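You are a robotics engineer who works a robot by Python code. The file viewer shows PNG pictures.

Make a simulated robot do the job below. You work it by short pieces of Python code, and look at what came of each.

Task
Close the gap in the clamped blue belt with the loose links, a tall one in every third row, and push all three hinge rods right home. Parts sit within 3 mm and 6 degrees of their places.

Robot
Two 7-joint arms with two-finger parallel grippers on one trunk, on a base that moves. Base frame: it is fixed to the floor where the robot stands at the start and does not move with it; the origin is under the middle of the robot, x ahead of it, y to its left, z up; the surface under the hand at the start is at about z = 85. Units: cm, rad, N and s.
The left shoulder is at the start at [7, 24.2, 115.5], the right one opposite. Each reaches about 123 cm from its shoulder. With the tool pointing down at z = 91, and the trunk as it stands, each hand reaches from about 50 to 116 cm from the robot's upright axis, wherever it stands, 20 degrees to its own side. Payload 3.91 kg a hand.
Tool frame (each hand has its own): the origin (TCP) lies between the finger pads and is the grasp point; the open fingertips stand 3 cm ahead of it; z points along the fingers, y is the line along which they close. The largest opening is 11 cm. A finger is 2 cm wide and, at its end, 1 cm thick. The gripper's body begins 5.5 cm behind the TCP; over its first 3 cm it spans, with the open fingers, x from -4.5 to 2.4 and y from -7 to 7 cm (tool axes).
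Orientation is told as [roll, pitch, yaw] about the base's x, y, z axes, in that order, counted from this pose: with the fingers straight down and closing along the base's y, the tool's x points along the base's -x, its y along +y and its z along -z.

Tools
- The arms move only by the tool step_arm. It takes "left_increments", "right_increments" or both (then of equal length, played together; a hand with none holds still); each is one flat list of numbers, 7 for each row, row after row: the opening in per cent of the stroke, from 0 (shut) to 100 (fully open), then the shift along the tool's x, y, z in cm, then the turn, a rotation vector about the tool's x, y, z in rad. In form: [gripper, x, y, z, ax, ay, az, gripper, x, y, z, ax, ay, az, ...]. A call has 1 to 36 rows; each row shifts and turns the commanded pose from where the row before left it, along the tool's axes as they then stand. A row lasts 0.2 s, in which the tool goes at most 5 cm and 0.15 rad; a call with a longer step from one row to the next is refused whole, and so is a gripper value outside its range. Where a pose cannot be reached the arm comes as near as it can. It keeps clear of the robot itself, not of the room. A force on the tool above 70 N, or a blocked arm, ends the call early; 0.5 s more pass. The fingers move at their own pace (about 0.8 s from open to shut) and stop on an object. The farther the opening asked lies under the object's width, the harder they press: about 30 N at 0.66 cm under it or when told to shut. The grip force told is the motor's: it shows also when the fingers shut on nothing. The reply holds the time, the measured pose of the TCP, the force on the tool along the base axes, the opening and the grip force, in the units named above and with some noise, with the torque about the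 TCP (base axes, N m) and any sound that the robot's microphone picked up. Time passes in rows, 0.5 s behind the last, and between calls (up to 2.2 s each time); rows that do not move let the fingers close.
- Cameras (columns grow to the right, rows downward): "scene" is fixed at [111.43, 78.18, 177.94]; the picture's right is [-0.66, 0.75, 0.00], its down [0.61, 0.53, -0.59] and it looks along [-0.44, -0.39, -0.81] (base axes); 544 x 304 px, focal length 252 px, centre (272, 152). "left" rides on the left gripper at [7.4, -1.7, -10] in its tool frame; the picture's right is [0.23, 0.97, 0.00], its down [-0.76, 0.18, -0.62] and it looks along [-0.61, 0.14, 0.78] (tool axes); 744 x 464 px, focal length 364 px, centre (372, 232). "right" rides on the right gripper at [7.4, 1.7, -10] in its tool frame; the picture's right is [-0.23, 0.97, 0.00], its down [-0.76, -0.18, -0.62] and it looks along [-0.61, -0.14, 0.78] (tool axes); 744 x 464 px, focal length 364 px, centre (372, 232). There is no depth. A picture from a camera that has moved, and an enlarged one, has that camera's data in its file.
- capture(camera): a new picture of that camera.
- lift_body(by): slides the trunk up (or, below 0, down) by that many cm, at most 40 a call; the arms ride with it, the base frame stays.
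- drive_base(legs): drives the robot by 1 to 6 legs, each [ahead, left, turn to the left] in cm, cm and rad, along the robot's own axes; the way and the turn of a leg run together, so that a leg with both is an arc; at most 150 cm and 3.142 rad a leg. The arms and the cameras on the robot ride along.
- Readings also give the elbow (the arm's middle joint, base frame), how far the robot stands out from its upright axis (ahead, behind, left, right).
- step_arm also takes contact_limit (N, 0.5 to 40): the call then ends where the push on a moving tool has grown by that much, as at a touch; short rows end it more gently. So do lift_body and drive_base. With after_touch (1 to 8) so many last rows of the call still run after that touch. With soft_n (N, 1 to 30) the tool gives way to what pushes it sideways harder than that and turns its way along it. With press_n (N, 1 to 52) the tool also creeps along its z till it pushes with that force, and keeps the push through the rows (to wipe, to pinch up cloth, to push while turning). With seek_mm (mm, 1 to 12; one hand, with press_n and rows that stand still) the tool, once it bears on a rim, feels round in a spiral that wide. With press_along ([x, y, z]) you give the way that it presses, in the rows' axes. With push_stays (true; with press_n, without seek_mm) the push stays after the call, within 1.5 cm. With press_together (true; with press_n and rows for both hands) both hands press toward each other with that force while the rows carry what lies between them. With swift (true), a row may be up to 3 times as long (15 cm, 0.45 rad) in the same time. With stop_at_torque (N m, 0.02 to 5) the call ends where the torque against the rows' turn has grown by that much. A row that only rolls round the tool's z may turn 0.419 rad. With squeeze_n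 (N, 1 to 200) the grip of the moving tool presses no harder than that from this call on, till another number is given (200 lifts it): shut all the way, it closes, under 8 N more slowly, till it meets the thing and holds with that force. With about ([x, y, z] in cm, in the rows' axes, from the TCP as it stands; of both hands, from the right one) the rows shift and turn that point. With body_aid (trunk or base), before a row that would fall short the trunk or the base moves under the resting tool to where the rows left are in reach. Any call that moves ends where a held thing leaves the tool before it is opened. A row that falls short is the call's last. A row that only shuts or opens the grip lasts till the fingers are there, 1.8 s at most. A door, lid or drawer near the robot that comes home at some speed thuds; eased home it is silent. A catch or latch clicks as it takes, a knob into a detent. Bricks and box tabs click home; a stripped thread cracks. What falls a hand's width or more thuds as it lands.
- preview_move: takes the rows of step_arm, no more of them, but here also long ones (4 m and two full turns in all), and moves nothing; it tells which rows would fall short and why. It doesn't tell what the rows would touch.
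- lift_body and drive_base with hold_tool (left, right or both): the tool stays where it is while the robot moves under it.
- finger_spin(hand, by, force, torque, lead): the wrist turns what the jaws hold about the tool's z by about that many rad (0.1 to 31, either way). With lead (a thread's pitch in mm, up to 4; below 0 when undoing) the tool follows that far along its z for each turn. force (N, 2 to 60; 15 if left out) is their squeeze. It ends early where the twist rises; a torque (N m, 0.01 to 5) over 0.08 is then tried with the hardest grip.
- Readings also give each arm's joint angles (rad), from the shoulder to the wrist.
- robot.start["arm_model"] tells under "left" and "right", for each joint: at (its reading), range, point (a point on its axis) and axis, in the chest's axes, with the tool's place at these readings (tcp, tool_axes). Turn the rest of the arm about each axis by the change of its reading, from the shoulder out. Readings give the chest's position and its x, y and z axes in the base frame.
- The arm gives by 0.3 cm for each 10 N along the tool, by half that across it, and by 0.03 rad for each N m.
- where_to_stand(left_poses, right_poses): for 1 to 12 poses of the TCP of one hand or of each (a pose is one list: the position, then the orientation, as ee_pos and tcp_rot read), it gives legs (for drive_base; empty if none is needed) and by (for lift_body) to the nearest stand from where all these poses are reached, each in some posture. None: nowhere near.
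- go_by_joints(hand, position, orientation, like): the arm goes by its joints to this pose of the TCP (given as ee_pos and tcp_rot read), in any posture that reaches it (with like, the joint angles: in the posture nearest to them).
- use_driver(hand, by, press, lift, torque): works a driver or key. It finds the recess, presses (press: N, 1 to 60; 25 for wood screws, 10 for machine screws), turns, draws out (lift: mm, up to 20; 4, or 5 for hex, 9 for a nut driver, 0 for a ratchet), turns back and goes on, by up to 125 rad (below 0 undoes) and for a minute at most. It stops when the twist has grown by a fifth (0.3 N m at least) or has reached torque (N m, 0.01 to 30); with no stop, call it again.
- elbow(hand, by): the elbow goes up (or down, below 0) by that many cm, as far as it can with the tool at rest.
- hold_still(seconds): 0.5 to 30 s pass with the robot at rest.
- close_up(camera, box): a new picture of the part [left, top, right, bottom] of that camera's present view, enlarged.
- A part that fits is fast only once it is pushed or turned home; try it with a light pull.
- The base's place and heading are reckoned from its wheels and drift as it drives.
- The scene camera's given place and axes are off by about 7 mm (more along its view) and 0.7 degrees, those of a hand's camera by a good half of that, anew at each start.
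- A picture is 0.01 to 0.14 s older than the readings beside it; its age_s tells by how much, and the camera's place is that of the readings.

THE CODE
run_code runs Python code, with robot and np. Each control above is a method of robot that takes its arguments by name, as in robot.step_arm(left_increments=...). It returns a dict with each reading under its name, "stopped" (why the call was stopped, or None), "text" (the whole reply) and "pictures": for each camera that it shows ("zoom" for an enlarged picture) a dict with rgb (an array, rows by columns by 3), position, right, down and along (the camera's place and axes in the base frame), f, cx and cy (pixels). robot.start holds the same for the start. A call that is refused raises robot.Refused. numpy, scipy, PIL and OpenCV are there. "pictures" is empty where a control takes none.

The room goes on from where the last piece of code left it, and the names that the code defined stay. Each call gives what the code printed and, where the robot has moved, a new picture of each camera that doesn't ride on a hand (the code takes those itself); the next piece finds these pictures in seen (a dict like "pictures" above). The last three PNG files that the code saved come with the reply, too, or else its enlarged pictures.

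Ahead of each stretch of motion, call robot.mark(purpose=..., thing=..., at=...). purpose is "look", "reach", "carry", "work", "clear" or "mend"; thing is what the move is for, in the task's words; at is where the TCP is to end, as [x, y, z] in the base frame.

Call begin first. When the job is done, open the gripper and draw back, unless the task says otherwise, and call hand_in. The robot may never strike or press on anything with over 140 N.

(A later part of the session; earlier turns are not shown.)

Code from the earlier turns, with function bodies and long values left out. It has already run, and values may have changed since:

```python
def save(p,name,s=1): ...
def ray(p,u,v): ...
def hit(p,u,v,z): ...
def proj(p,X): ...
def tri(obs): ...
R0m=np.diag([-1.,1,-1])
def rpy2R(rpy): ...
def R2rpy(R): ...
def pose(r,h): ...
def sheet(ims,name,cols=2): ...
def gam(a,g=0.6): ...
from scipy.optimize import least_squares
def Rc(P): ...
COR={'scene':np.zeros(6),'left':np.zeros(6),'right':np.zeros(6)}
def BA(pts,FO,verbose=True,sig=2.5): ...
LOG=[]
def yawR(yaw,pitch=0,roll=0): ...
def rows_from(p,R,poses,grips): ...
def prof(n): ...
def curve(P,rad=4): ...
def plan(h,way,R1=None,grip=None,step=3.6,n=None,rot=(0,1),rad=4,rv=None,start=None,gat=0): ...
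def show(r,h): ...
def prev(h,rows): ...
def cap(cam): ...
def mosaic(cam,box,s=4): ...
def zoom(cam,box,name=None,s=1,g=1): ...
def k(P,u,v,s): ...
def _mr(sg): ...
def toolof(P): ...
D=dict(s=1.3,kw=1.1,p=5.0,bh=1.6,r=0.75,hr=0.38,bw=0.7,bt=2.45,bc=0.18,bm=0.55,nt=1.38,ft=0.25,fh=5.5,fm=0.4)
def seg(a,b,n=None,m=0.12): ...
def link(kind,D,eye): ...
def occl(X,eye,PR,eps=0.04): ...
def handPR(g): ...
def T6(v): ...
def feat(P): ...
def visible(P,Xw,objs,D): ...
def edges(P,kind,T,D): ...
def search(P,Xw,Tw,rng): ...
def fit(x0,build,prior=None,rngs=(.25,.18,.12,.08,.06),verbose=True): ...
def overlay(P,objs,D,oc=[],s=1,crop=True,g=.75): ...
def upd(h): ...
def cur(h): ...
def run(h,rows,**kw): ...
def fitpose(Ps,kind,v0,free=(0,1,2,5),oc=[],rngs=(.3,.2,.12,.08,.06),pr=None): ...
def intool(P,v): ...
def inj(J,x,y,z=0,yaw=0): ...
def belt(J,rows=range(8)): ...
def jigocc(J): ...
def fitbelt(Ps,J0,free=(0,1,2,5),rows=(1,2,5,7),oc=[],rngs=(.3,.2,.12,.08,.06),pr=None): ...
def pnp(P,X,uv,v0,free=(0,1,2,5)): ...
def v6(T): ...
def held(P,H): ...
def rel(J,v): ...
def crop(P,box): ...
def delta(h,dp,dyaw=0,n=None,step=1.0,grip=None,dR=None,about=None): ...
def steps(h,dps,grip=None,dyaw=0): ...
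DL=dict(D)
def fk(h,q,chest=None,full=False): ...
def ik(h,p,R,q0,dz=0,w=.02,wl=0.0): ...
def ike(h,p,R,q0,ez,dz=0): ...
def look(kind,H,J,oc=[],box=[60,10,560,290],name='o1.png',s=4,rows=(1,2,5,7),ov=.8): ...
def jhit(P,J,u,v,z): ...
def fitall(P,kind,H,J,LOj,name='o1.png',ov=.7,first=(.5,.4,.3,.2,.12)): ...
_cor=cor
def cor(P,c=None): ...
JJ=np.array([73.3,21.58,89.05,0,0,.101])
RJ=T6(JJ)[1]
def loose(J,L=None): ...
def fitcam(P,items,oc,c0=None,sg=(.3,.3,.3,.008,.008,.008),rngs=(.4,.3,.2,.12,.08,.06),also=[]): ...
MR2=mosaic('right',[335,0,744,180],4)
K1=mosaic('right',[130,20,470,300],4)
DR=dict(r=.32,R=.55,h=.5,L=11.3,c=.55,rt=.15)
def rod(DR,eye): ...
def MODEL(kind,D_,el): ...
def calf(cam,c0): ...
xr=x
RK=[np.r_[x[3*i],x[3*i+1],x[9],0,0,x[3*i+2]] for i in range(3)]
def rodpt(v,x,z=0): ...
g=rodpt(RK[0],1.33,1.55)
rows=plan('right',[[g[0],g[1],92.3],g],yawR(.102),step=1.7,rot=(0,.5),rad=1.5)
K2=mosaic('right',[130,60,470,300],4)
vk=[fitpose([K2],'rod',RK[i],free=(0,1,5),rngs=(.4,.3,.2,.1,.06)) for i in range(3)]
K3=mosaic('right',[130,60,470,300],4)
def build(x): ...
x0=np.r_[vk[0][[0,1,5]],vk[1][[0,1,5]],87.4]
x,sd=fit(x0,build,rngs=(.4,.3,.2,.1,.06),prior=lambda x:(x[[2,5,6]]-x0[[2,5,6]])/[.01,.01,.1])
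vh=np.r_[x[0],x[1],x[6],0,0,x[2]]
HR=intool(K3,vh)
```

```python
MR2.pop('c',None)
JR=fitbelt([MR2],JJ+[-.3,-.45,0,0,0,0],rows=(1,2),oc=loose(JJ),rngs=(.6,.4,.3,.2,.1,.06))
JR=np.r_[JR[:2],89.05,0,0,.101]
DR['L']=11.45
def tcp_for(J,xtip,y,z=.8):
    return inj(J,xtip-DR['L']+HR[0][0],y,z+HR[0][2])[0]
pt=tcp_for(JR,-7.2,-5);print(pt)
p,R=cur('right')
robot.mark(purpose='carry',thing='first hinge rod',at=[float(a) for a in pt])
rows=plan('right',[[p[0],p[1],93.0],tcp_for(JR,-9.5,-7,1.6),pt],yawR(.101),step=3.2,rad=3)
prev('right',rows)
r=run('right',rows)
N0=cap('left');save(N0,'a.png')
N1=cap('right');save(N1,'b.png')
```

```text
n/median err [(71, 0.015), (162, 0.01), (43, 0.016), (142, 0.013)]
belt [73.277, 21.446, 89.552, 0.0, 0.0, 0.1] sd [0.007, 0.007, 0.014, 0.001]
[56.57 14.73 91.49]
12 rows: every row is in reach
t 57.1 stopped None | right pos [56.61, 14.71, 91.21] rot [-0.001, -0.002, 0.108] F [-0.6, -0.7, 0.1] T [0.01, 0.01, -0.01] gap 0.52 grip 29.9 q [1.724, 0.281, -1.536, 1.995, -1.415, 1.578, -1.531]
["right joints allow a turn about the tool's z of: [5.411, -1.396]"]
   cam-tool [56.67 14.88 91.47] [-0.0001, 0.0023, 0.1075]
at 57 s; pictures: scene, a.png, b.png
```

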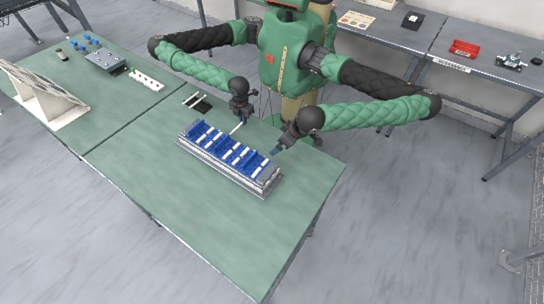

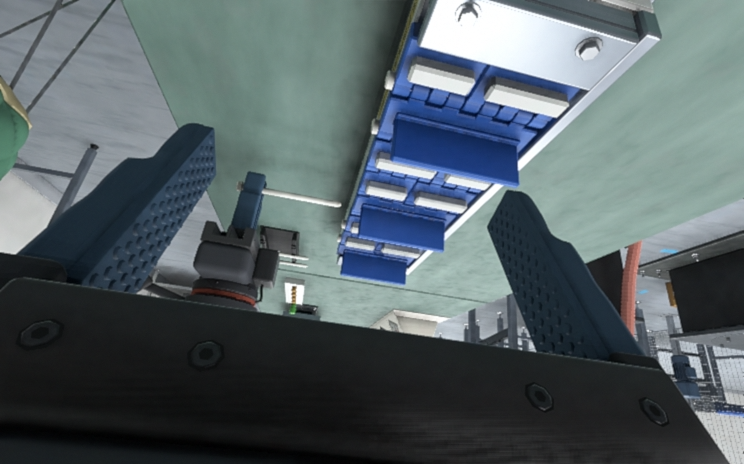

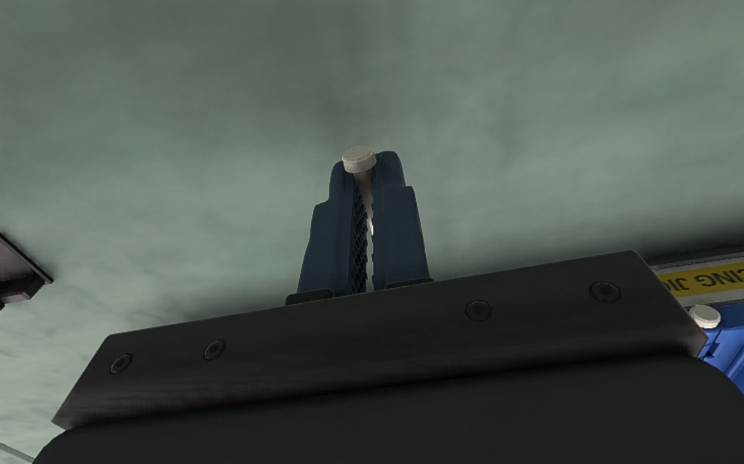

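```python
NL=mosaic('left',[228,60,468,286],6);save(NL,'a.png')
NS=mosaic('scene',[190,100,280,185],6);save(NS,'b.png',2.5)
NR=zoom('right',[620,270,744,347],'c.png')
```

```text
at 57 s; pictures: a.png, b.png, c.png
```

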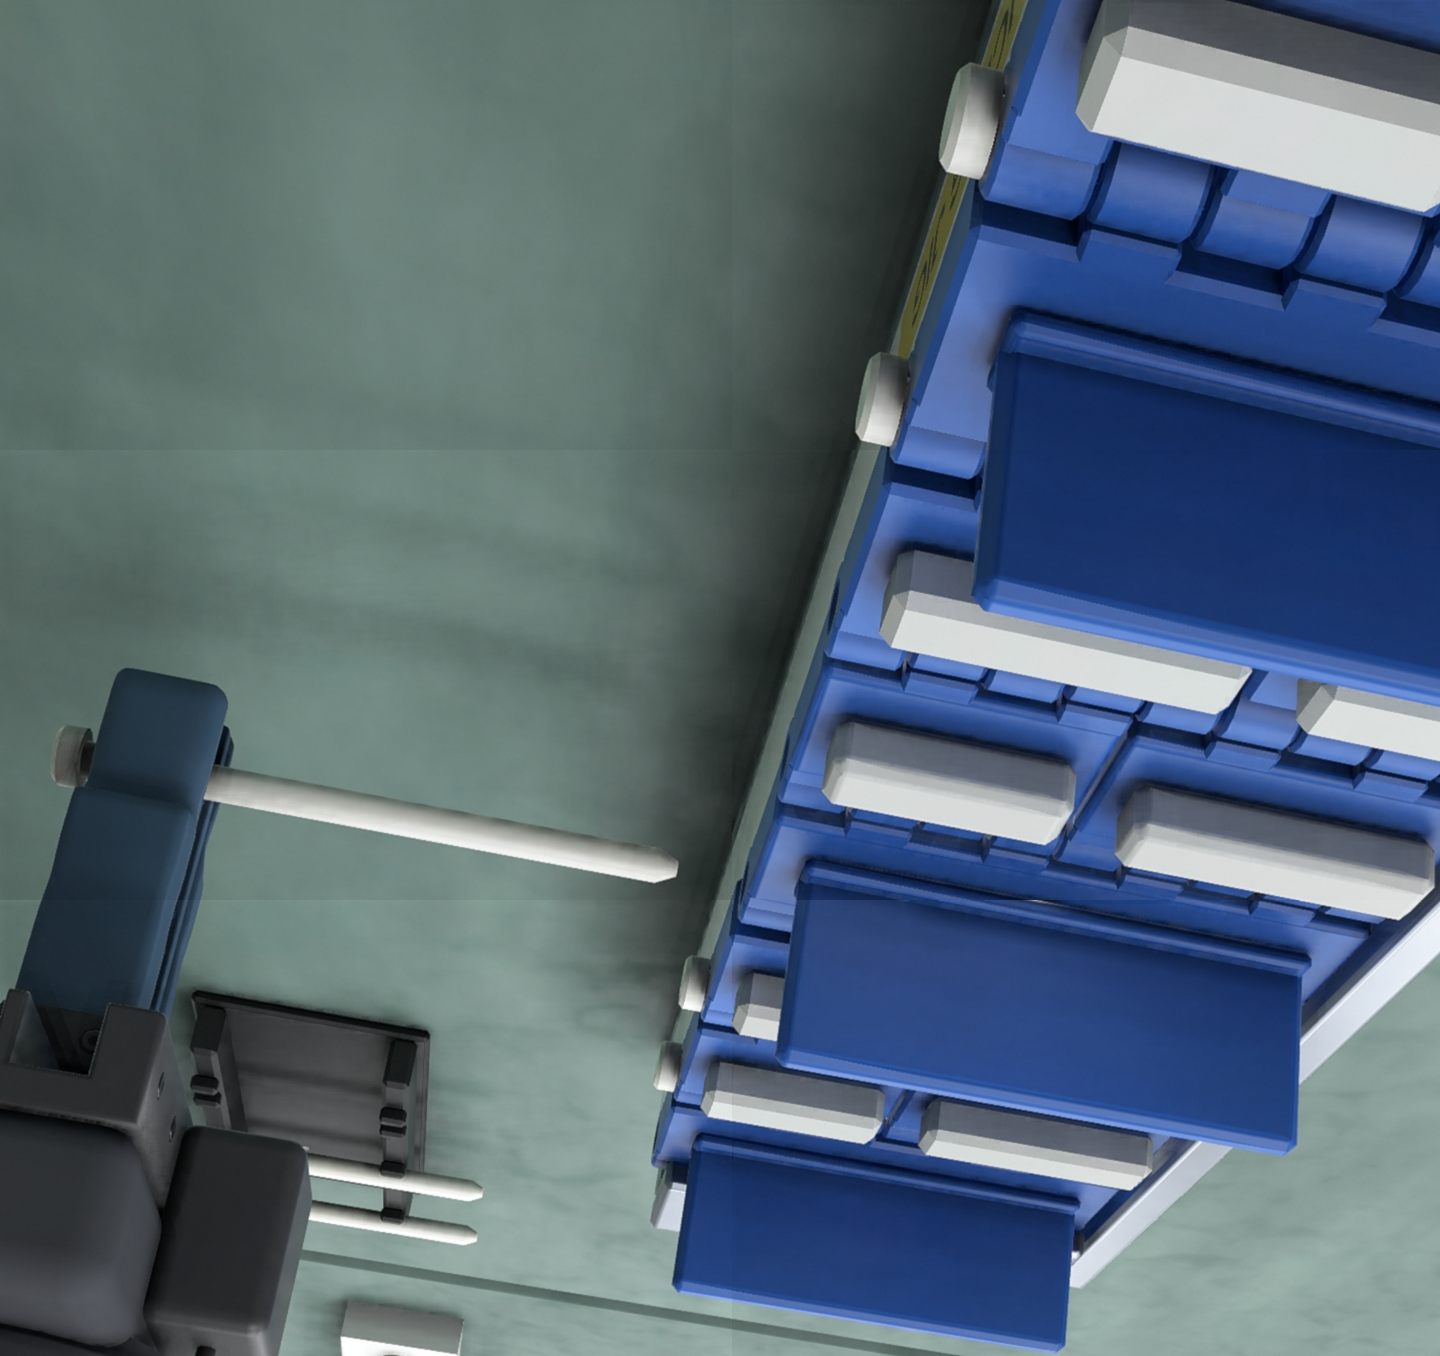

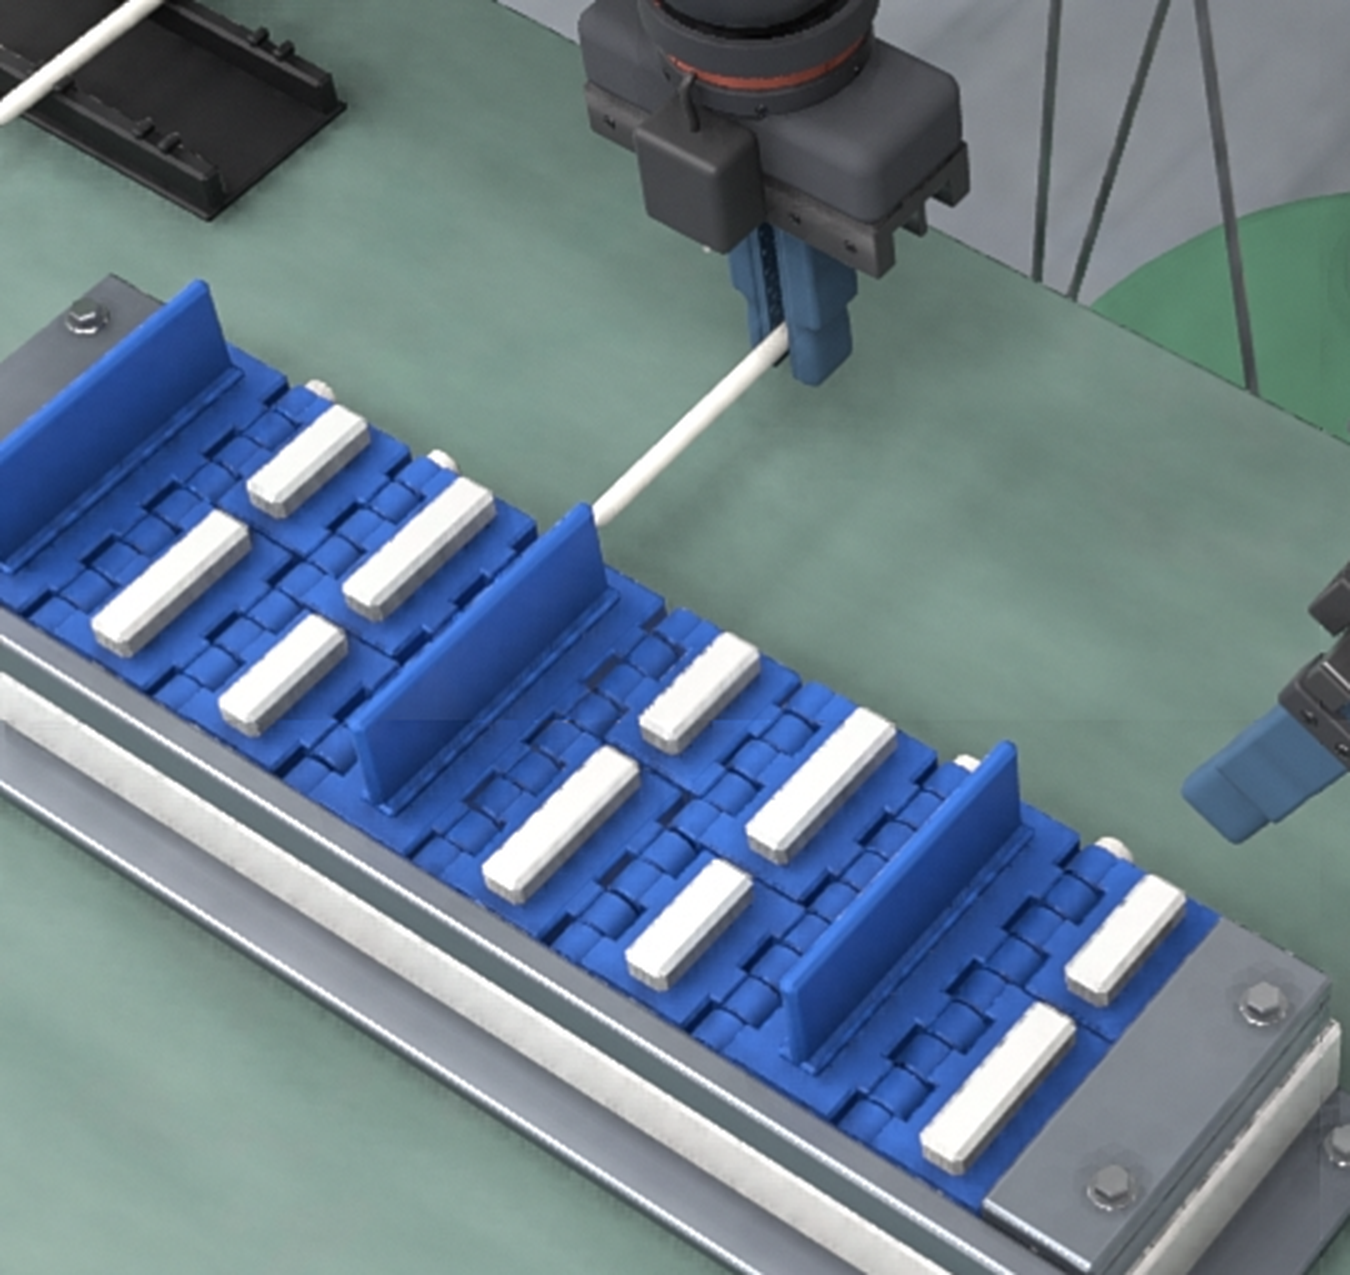

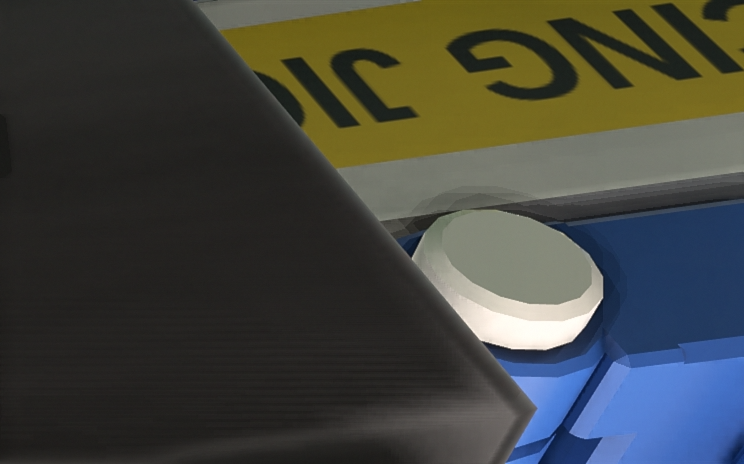

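```python
DH=dict(R=.6,h=.5,c=.1,x=-5.68)
def head(eye):
    R,h,c=DH['R'],DH['h'],DH['c'];E=[];d=eye[1:];a0=np.arctan2(d[1],d[0]);dn=np.linalg.norm(d)
    for sg in (-1,1):
        a=a0+sg*np.arccos(min(1,R/dn));u=np.array([0,np.cos(a),np.sin(a)]);E.append(seg(np.r_[-h+c,0,0]+R*u,R*u,6,m=.05))
    def arc(x,rr,ac,n):
        a=ac+np.linspace(-1.1,1.1,n);E.append((np.c_[np.full(n,x),rr*np.cos(a),rr*np.sin(a)],np.c_[np.zeros(n),-np.sin(a),np.cos(a)]))
    arc(-h,R-c,a0+(np.pi if eye[0]<-h else 0),10)
    return np.concatenate([e[0] for e in E]),np.concatenate([e[1] for e in E]),[('c',-h+.06,0,0,0,R)]
def MODEL(kind,D_,el):
    if kind=='rod': return rod(DR,el)
    if kind=='head': return head(el)
    return link(kind[1:],DL,el) if kind[0]=='L' else link(kind,D_,el)
def heads(J,ys=(-15,-10,10,15)): return [('head',inj(J,DH['x'],y,.79)) for y in ys]
def campnp(P,X,uv,sg=(.3,.3,.3,.005,.005,.005)):
    cp=COR[P['cam']];X=np.array([inj(JJ,*x_)[0] for x_ in X])
    s=least_squares(lambda c:np.r_[(proj(_cor(P,c),X)-uv).ravel()/1.5,(c-cp)/sg],cp);print(s.x.round(4).tolist(),s.fun.round(1));return s.x
cL=campnp(NL,[[-5.93,y,.79] for y in (15,10,-10,-15)],np.array([(972,121),(882,398),(694,983),(667,1066)]))
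NL['c']=cL
D.update(fm=.85,fh=5.6)
oc=belt(JJ)+loose(JJ)+jigocc(JJ)+heads(JJ)
sheet([overlay(NL,belt(JJ)+loose(JJ)+heads(JJ),D,oc)],'o1.png',1)
```

```text
[0.2006, 0.0667, 1.2262, 0.0061, 0.0003, 0.0018] [-0.2  0.2  0.3  0.  -0.1 -0.2  0.  -0.1  0.3  0.9  1.5  0.5  0.1  0.3]
at 57 s; pictures: o1.png
```

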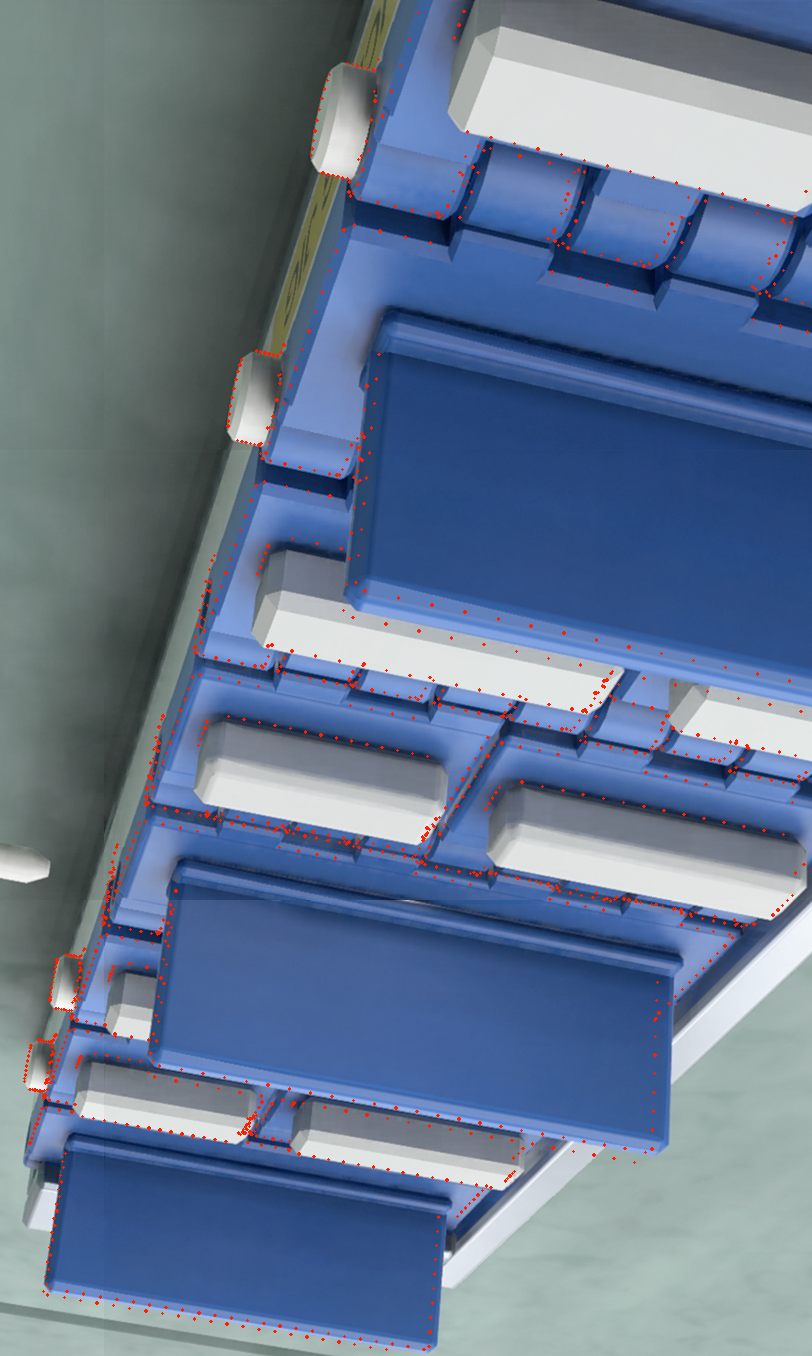

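```python
def refcam(P,c0,rngs=(.12,.08,.05),fit_head=False):
    oc=belt(JJ)+loose(JJ)+jigocc(JJ)+heads(JJ);cp=c0.copy();sg=np.array([.2,.2,.2,.004,.004,.004])
    def build(x):
        P['c']=x[:6]
        if fit_head: DH.update(R=x[6],h=x[7],x=x[8])
        return D,[(P,kd,T,oc) for kd,T in heads(JJ)*3+belt(JJ,(1,2,5,7))]
    x0=np.r_[c0,DH['R'],DH['h'],DH['x']] if fit_head else c0
    x,sd=fit(x0,build,prior=lambda x:np.r_[(x[:6]-cp)/sg,(x[6:]-x0[6:])/.05],rngs=rngs,verbose=False);print('cam',x.round(4).tolist());return x[:6]
cL=refcam(NL,cL,fit_head=True)
cS=refcam(NS,COR['scene'],rngs=(.2,.15,.1))
def fitrod(Ps,v0,free=(0,1,2,4,5),rngs=(.6,.4,.25,.15,.1,.06),pr=None,tool=None):
    oc=belt(JJ)+loose(JJ)+jigocc(JJ)
    t,R=T6(v0);oc=oc+[(handPR(.6),(t+R@[HR[0][0],0,HR[0][2]],R@R0m))]
    v=fitpose(Ps,'rod',v0,free=free,oc=oc,rngs=rngs,pr=pr)
    t,R=T6(JJ);a=R.T@(rodpt(v,0)-t);b=R.T@(rodpt(v,DR['L'])-t);print('   head',a.round(3).tolist(),'tip',b.round(3).tolist());return v,a,b,oc
tp=tri([(cor(NL),677,869),(cor(NS),592/2.5,519/2.5)]);print(tp,RJ.T@(tp[0]-JJ[:3]))
v0=v6(inj(JJ,-7.2-DR['L'],-5,.6))
v,a,b,oc=fitrod([NL,NS],v0)
sheet([overlay(NL,[('rod',T6(v))],D,oc,s=2,g=1.2),overlay(NS,[('rod',T6(v))]+heads(JJ),D,oc,s=3,g=1.2)],'o1.png',1)
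```

```text
cam [0.3149, -0.0383, 1.3542, 0.0045, -0.0026, 0.0004, 0.5874, 0.5014, -5.6815]
cam [0.6963, -0.2301, 0.9732, 0.0025, 0.0083, 0.0043]
(array([66.82, 16.09, 89.89]), [np.float64(0.08), np.float64(0.08)]) [-7.   -4.81  0.84]
n/median err [(96, 0.006), (86, 0.026)]
rod [55.51, 14.897, 89.866, 0.0, 0.006, 0.098] sd [0.01, 0.033, 0.021, 0.003, 0.005]
   head [-18.373, -4.855, 0.816] tip [-6.924, -4.886, 0.748]
at 57 s; pictures: o1.png
```

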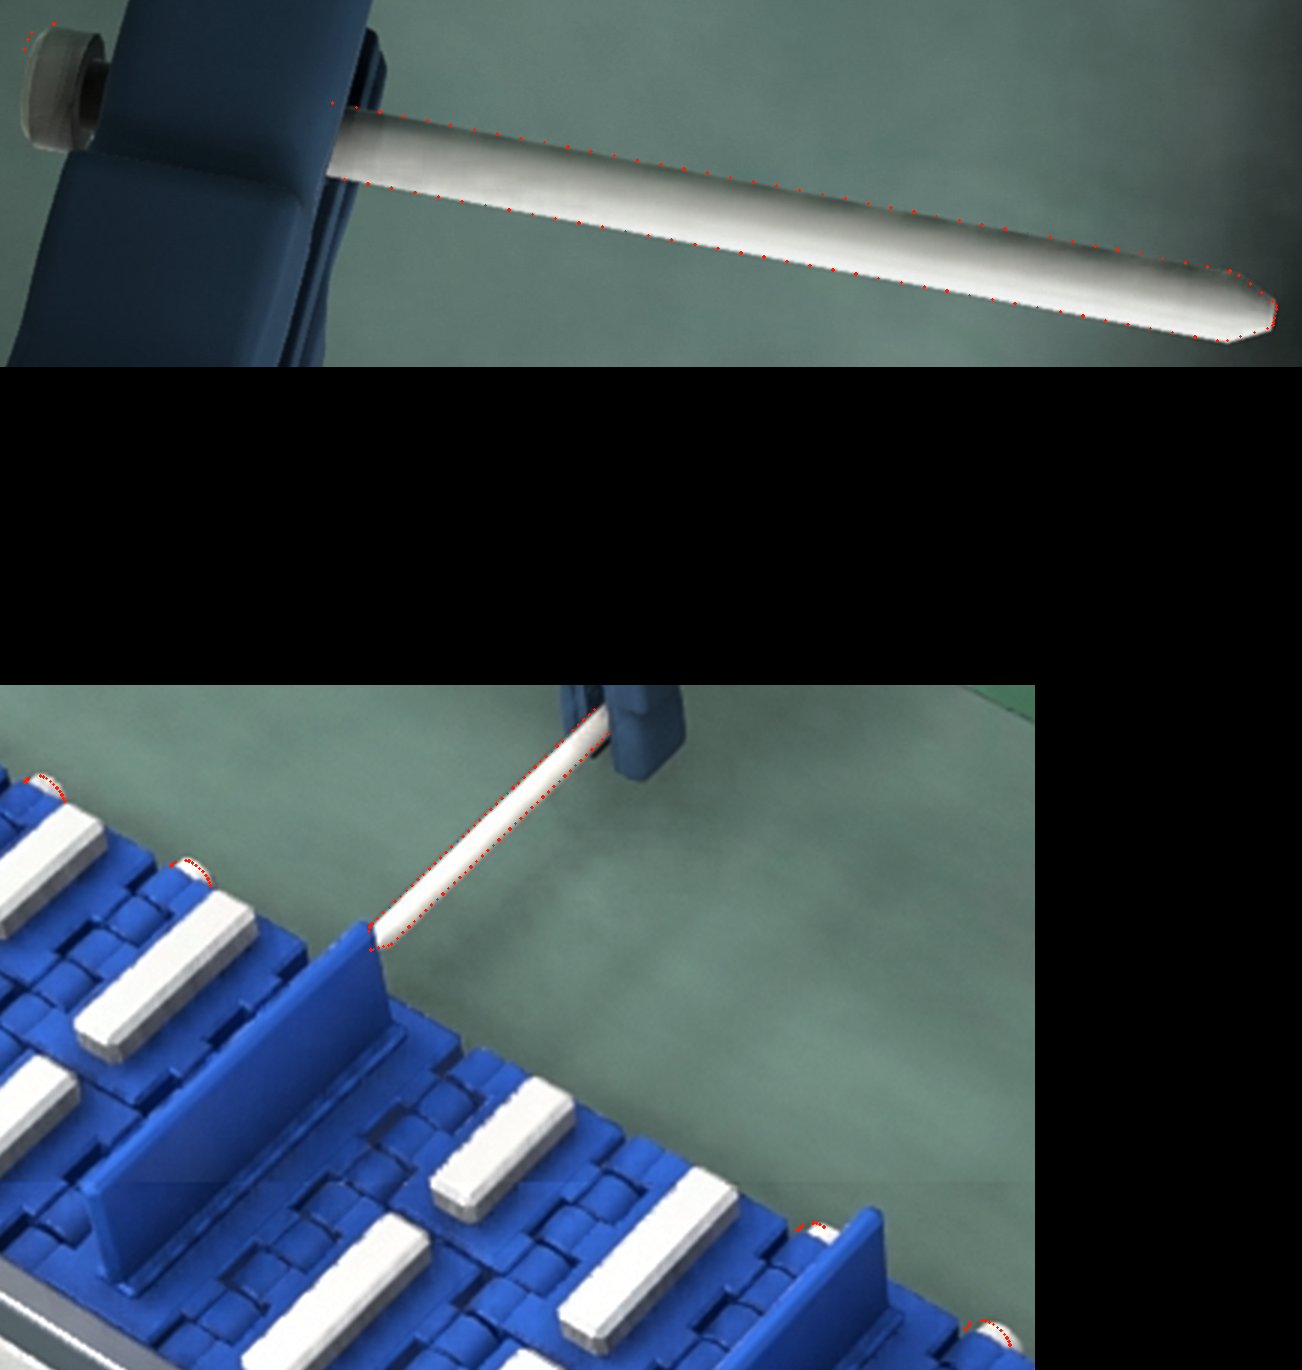

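```python
def headcheck(P,y,u,v,z0=89.85):
    X=hit(cor(P),u,v,z0)
    P2={k_:v_ for k_,v_ in P.items()};g=P2.get('gap')
    global handPR
    hp=handPR;handPR=lambda g:[]
    try: vv=fitpose([P2],'head',np.r_[X[0]+.5,X[1]+.05,X[2],0,0,.101],free=(0,1,2),rngs=(.15,.1,.05,.03),pr=[1,1,.3]);im=overlay(P2,[('head',T6(vv))],D,s=2)
    finally: handPR=hp
    t,R=held(P,HR);print('rod origin in jig',(RJ.T@(t-vv[:3])+[DH['x'],y,.79]).round(3),'axis',(RJ.T@R[:,0]).round(4).tolist());return im
sheet([headcheck(NR,10,517,257)],'o1.png',1)
```

```text
n/median err [(22, 0.003)]
head [66.178, 30.928, 90.141, 0.0, 0.0, 0.101] sd [0.106, 0.098, 0.077]
rod origin in jig [-18.11  -5.04   0.49] axis [1.0, 0.0092, -0.0017]
at 57 s; pictures: o1.png
```

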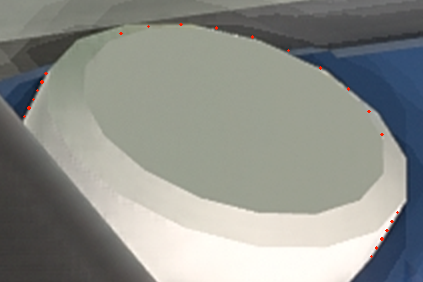

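```python
robot.mark(purpose='work',thing='first hinge rod',at=[float(a_) for a_ in cur('right')[0]+RJ@[10,0,0]])
rows=steps('right',[RJ@[.45,-.08,.01],RJ@[.45,0,0]]+[RJ@[.22,0,0]]*5+[RJ@[.3,0,0]]*5)
r=run('right',rows,contact_limit=6)
def lookrod(v,y=None,free=(0,1,2,4,5),name='o1.png'):
    global cL,NL,NS
    NL=mosaic('left',[228,60,468,286],6);NS=mosaic('scene',[190,100,280,185],6);NS['c']=cS
    cL=refcam(NL,cL,rngs=(.3,.2,.12,.08,.05))
    v,a,b,oc=fitrod([NL,NS],v,free=free)
    sheet([overlay(crop(NL,(0,420,1100,1100)),[('rod',T6(v))]+heads(JJ),D,oc,s=1.3,g=1.,crop=False),overlay(crop(NS,(150,50,480,330)),[('rod',T6(v))]+heads(JJ),D,oc,s=3,g=1.,crop=False)],name,1)
    return v,a,b
v1=v.copy();v1[:3]+=RJ@[3.5,-.08,0]
v1,a,b=lookrod(v1)
```

```text
t 60.0 stopped None | right pos [60.07, 15.07, 91.25] rot [0.0, -0.001, 0.11] F [0.6, 1.9, 0.6] T [0.05, -0.08, 0.17] gap 0.52 grip 30.5 q [1.721, 0.279, -1.543, 1.925, -1.422, 1.581, -1.602]
["right joints allow a turn about the tool's z of: [5.411, -1.396]"]
   cam-tool [60.22 15.07 91.48] [0.002, 0.0005, 0.111]
cam [0.3383, -0.2488, 1.5838, 0.0004, -0.004, 0.0019]
n/median err [(75, 0.006), (47, 0.031)]
rod [59.083, 15.058, 89.868, 0.0, 0.005, 0.106] sd [0.008, 0.055, 0.031, 0.006, 0.01]
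   head [-14.802, -5.055, 0.818] tip [-3.353, -4.992, 0.762]
at 60 s; pictures: scene, o1.png
```

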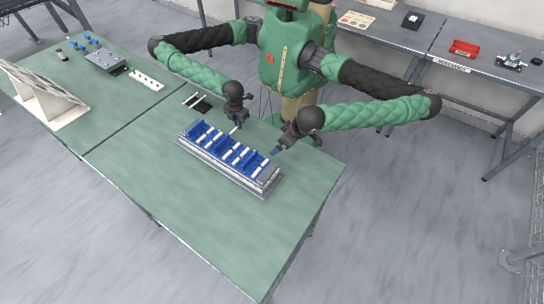

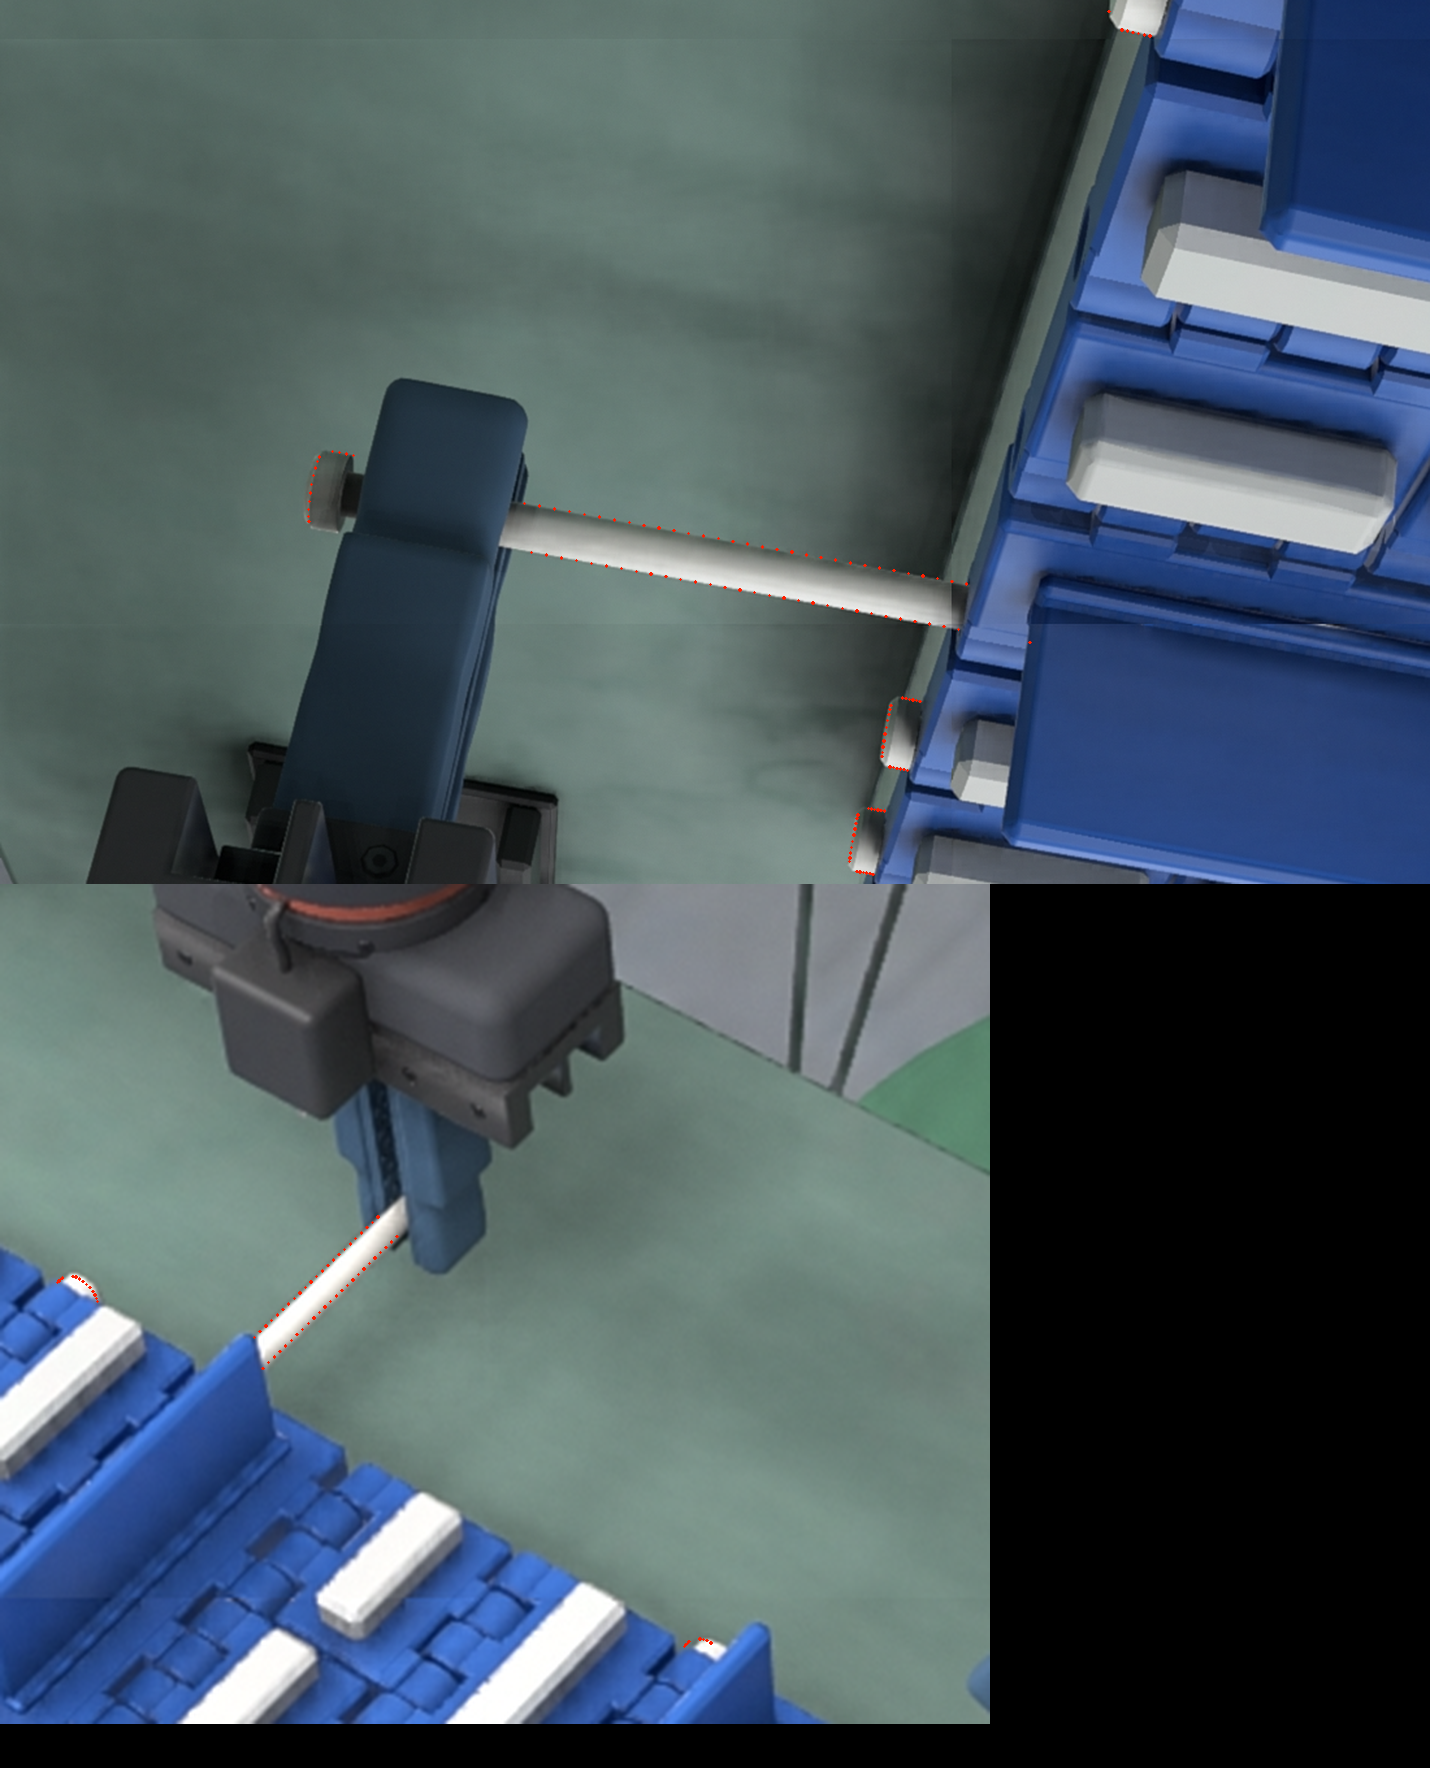

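```python
RI=T6([0,0,0,0,0,.109])[1]
rows=steps('right',[RI@[.35,.06,.02],RI@[.45,.04,.01]]+[RI@[.5,0,0]]*10+[RI@[.35,0,0],RI@[.15,0,0]])
r=run('right',rows,contact_limit=10)
v2=v1.copy();v2[:3]+=cur('right')[0]-LOG[-2][2][0]
v2,a,b=lookrod(v2,free=(0,1,2))
P1=mosaic('right',[160,100,600,300],3);save(P1,'b.png')
```

```text
t 63.1 stopped None | right pos [66.48, 15.74, 91.43] rot [-0.002, 0.003, 0.104] F [-1.1, 2.5, -1.2] T [0.07, 0.04, 0.07] gap 0.52 grip 30.4 q [1.709, 0.258, -1.546, 1.784, -1.435, 1.595, -1.717]
["right joints allow a turn about the tool's z of: [5.411, -1.222]"]
   cam-tool [66.33 15.89 91.42] [0.0016, 0.0046, 0.1038]
cam [0.4141, -0.1977, 1.5362, 0.0016, -0.0064, 0.0012]
n/median err [(64, 0.025), (43, 0.03)]
rod [64.969, 21.739, 93.274, 0.0, 0.005, 0.106] sd [0.009, 0.02, 0.015]
   head [-8.272, 0.998, 4.224] tip [3.177, 1.061, 4.168]
at 63 s; pictures: scene, o1.png, b.png
```

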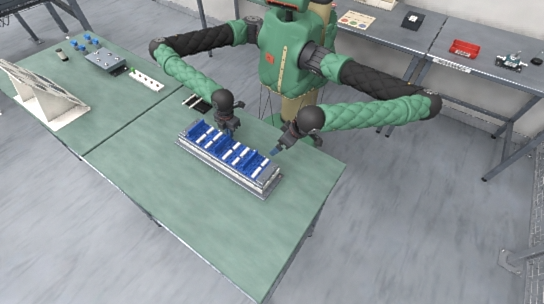

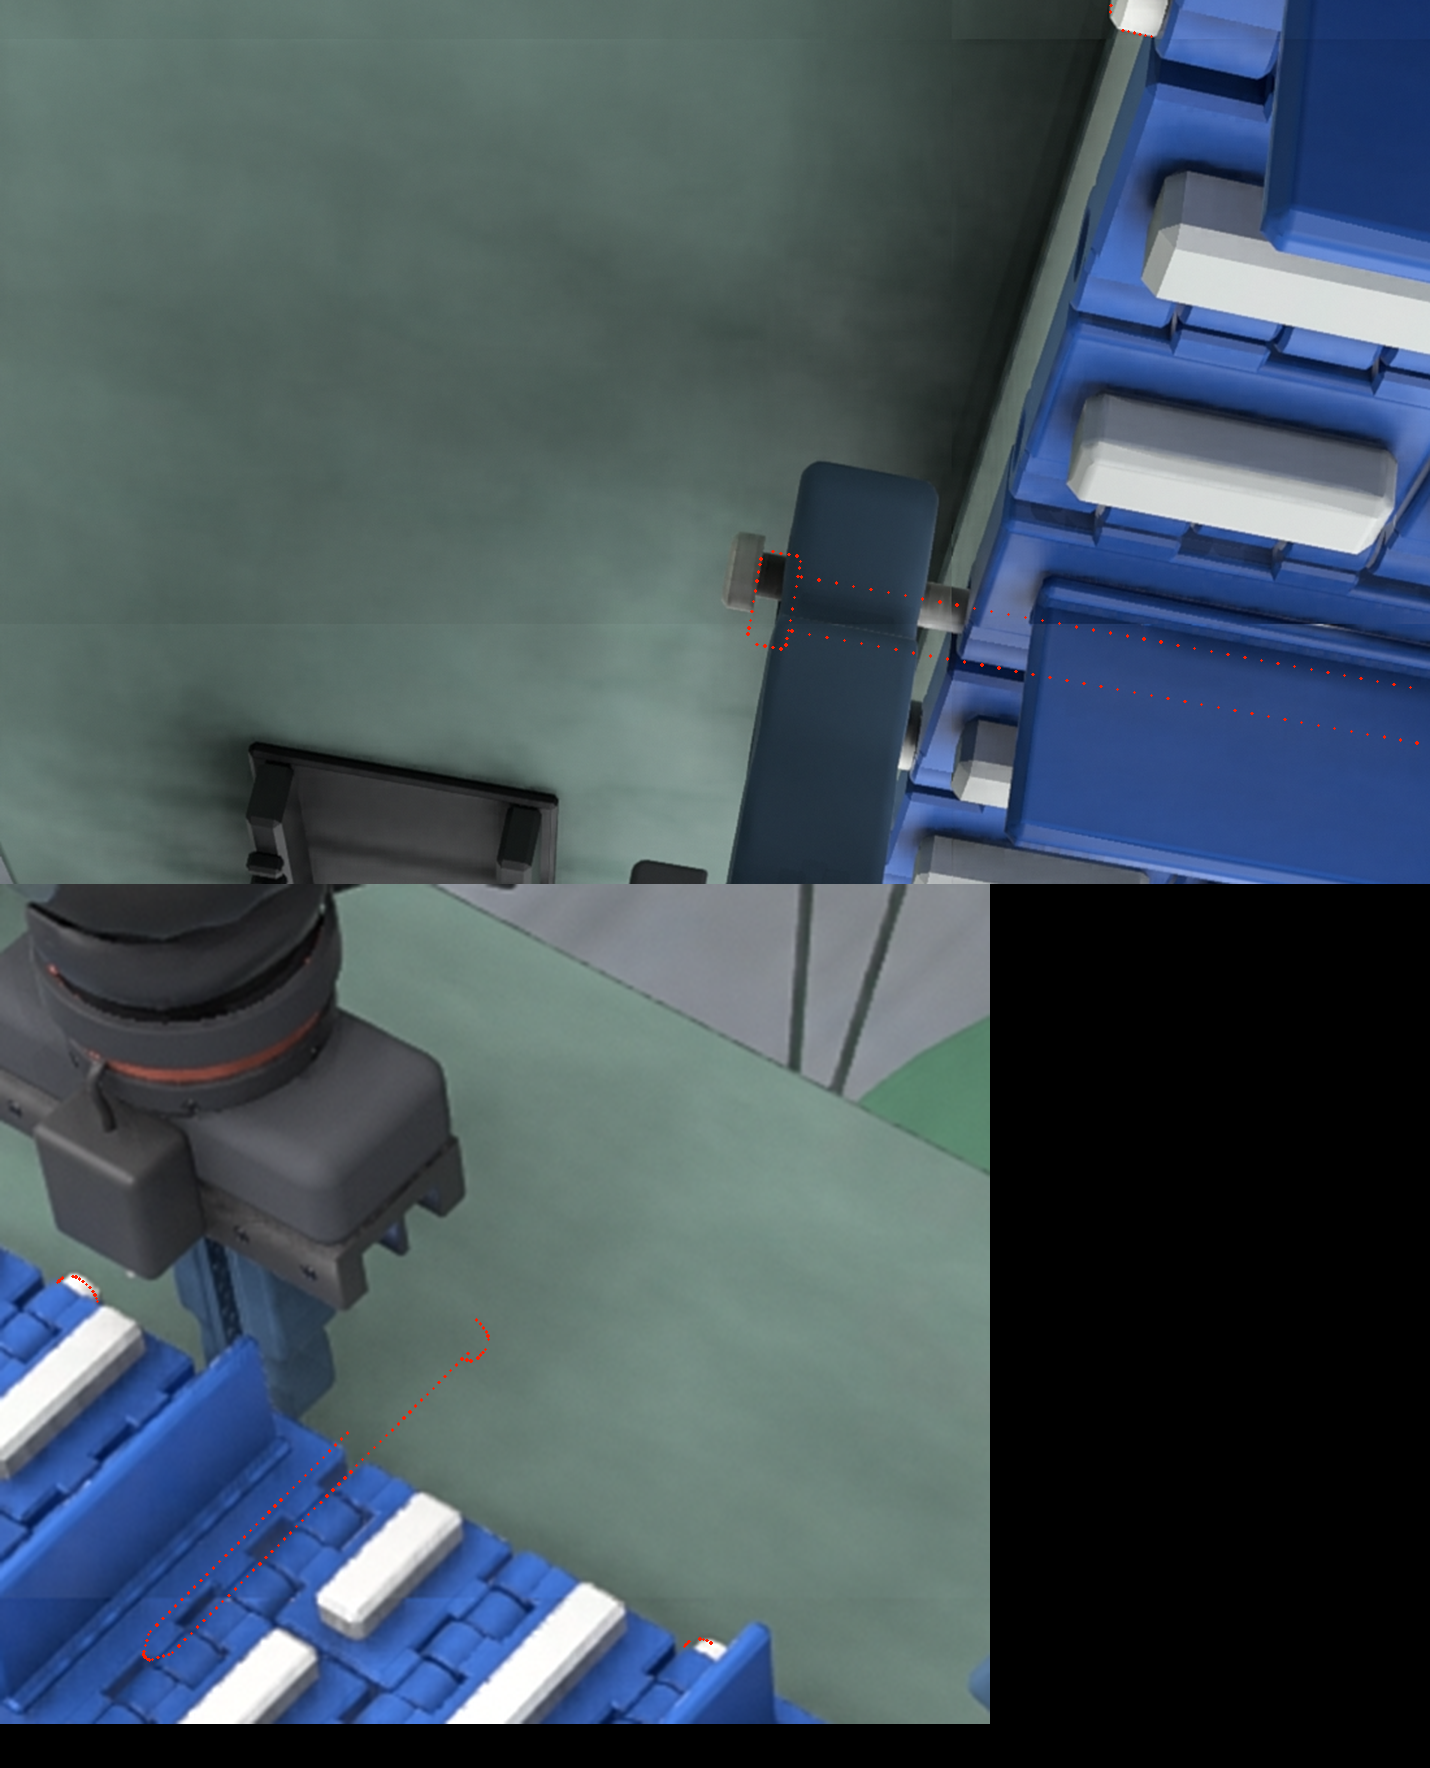

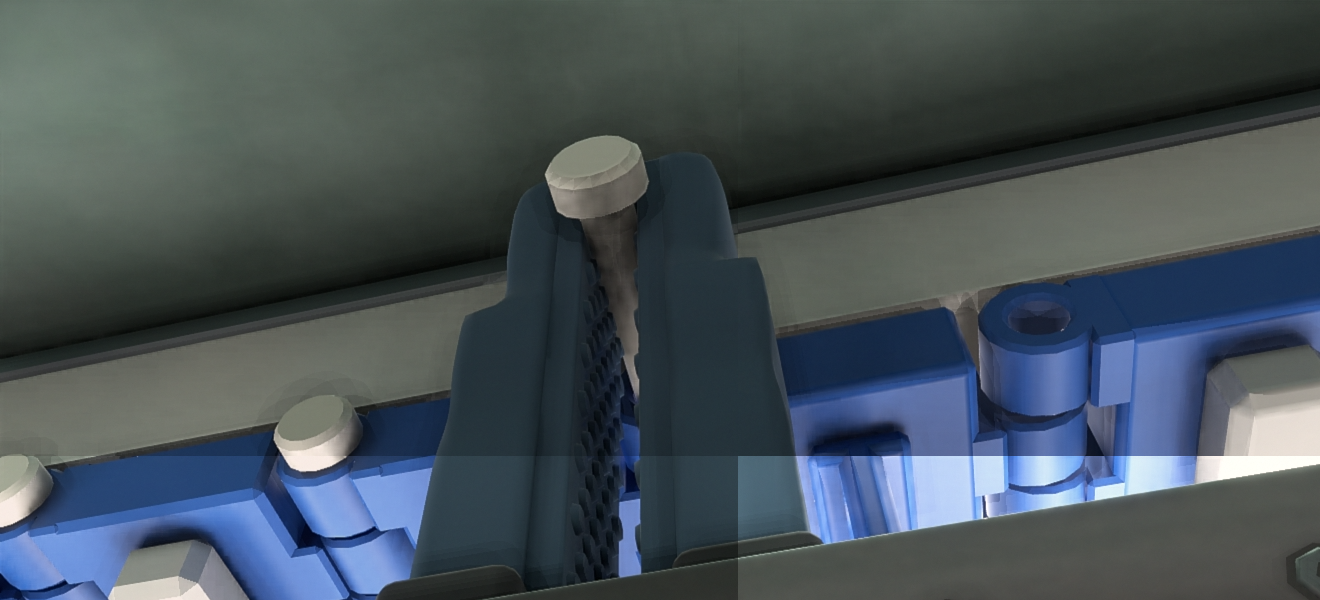

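```python
def fithead(P,v0,free=(0,1,2),pr=None,rngs=(.3,.2,.1,.05,.03)):
    global handPR
    hp=handPR;handPR=lambda g:hp(g)[:1]
    try: return fitpose([P],'head',v0,free=free,rngs=rngs,pr=pr)
    finally: handPR=hp
def jigR(P,J0,rngs=(.5,.3,.2,.12,.08,.05),ys=(-15,-10,10,15)):
    def build(x):
        J=np.r_[x[:3],0,0,x[3]];oc=belt(J)+loose(J)+heads(J,ys)
        return D,[(P,kd,T,oc) for kd,T in heads(J,ys)*2+belt(J,(1,2,5,6))]
    x0=J0[[0,1,2,5]];x,sd=fit(x0,build,rngs=rngs,prior=lambda x:(x-x0)/[.5,.5,.3,.005]);J=np.r_[x[:3],0,0,x[3]];print('jigR',J.round(3).tolist(),sd.round(3).tolist());return J
t,R=held(P1,HR);J0=np.r_[t-RI@[-8.55,-5,.79],0,0,.105]
Jp=pnp(P1,[[-6.18,-10,.79]],[(316,424)],J0,free=(0,1))
JR1=jigR(P1,Jp);rel(JR1,v6(held(P1,HR)))
sheet([overlay(P1,belt(JR1)+loose(JR1)+heads(JR1),D,crop=False)],'o1.png',1)
rows=steps('right',[[0,0,0],RI@[-1.6,0,0],RI@[-1.65,0,0],[0,0,0]],grip=[20,20,20,0])
r=run('right',rows)
P2=mosaic('right',[160,100,600,300],3);save(P2,'b.png')
PL=zoom('left',[290,165,414,242],'c.png',1.5)
```

```text
pnp [73.208, 21.701, 89.001, 0.0, 0.0, 0.105] 0.0
n/median err [(9, 0.008), (22, 0.007), (9, 0.008), (22, 0.007), (27, 0.026), (17, 0.021)]
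jigR [73.071, 21.67, 89.071, 0.0, 0.0, 0.1] [0.034, 0.018, 0.024, 0.002]
  in jig [-8.639, -5.102, 0.719, 0.002, 0.004, 0.006]
t 65.1 stopped None | right pos [63.17, 15.35, 91.29] rot [-0.004, 0.003, 0.104] F [-0.1, 0.3, -0.2] T [-0.03, -0.04, 0.01] gap 0.0 grip 21.7 q [1.728, 0.271, -1.552, 1.855, -1.415, 1.585, -1.658]
["right joints allow a turn about the tool's z of: [5.411, -1.222]"]
   cam-tool [63.14 15.43 91.57] [-0.0007, 0.0038, 0.1046]
at 65 s; pictures: scene, o1.png, b.png, c.png
```

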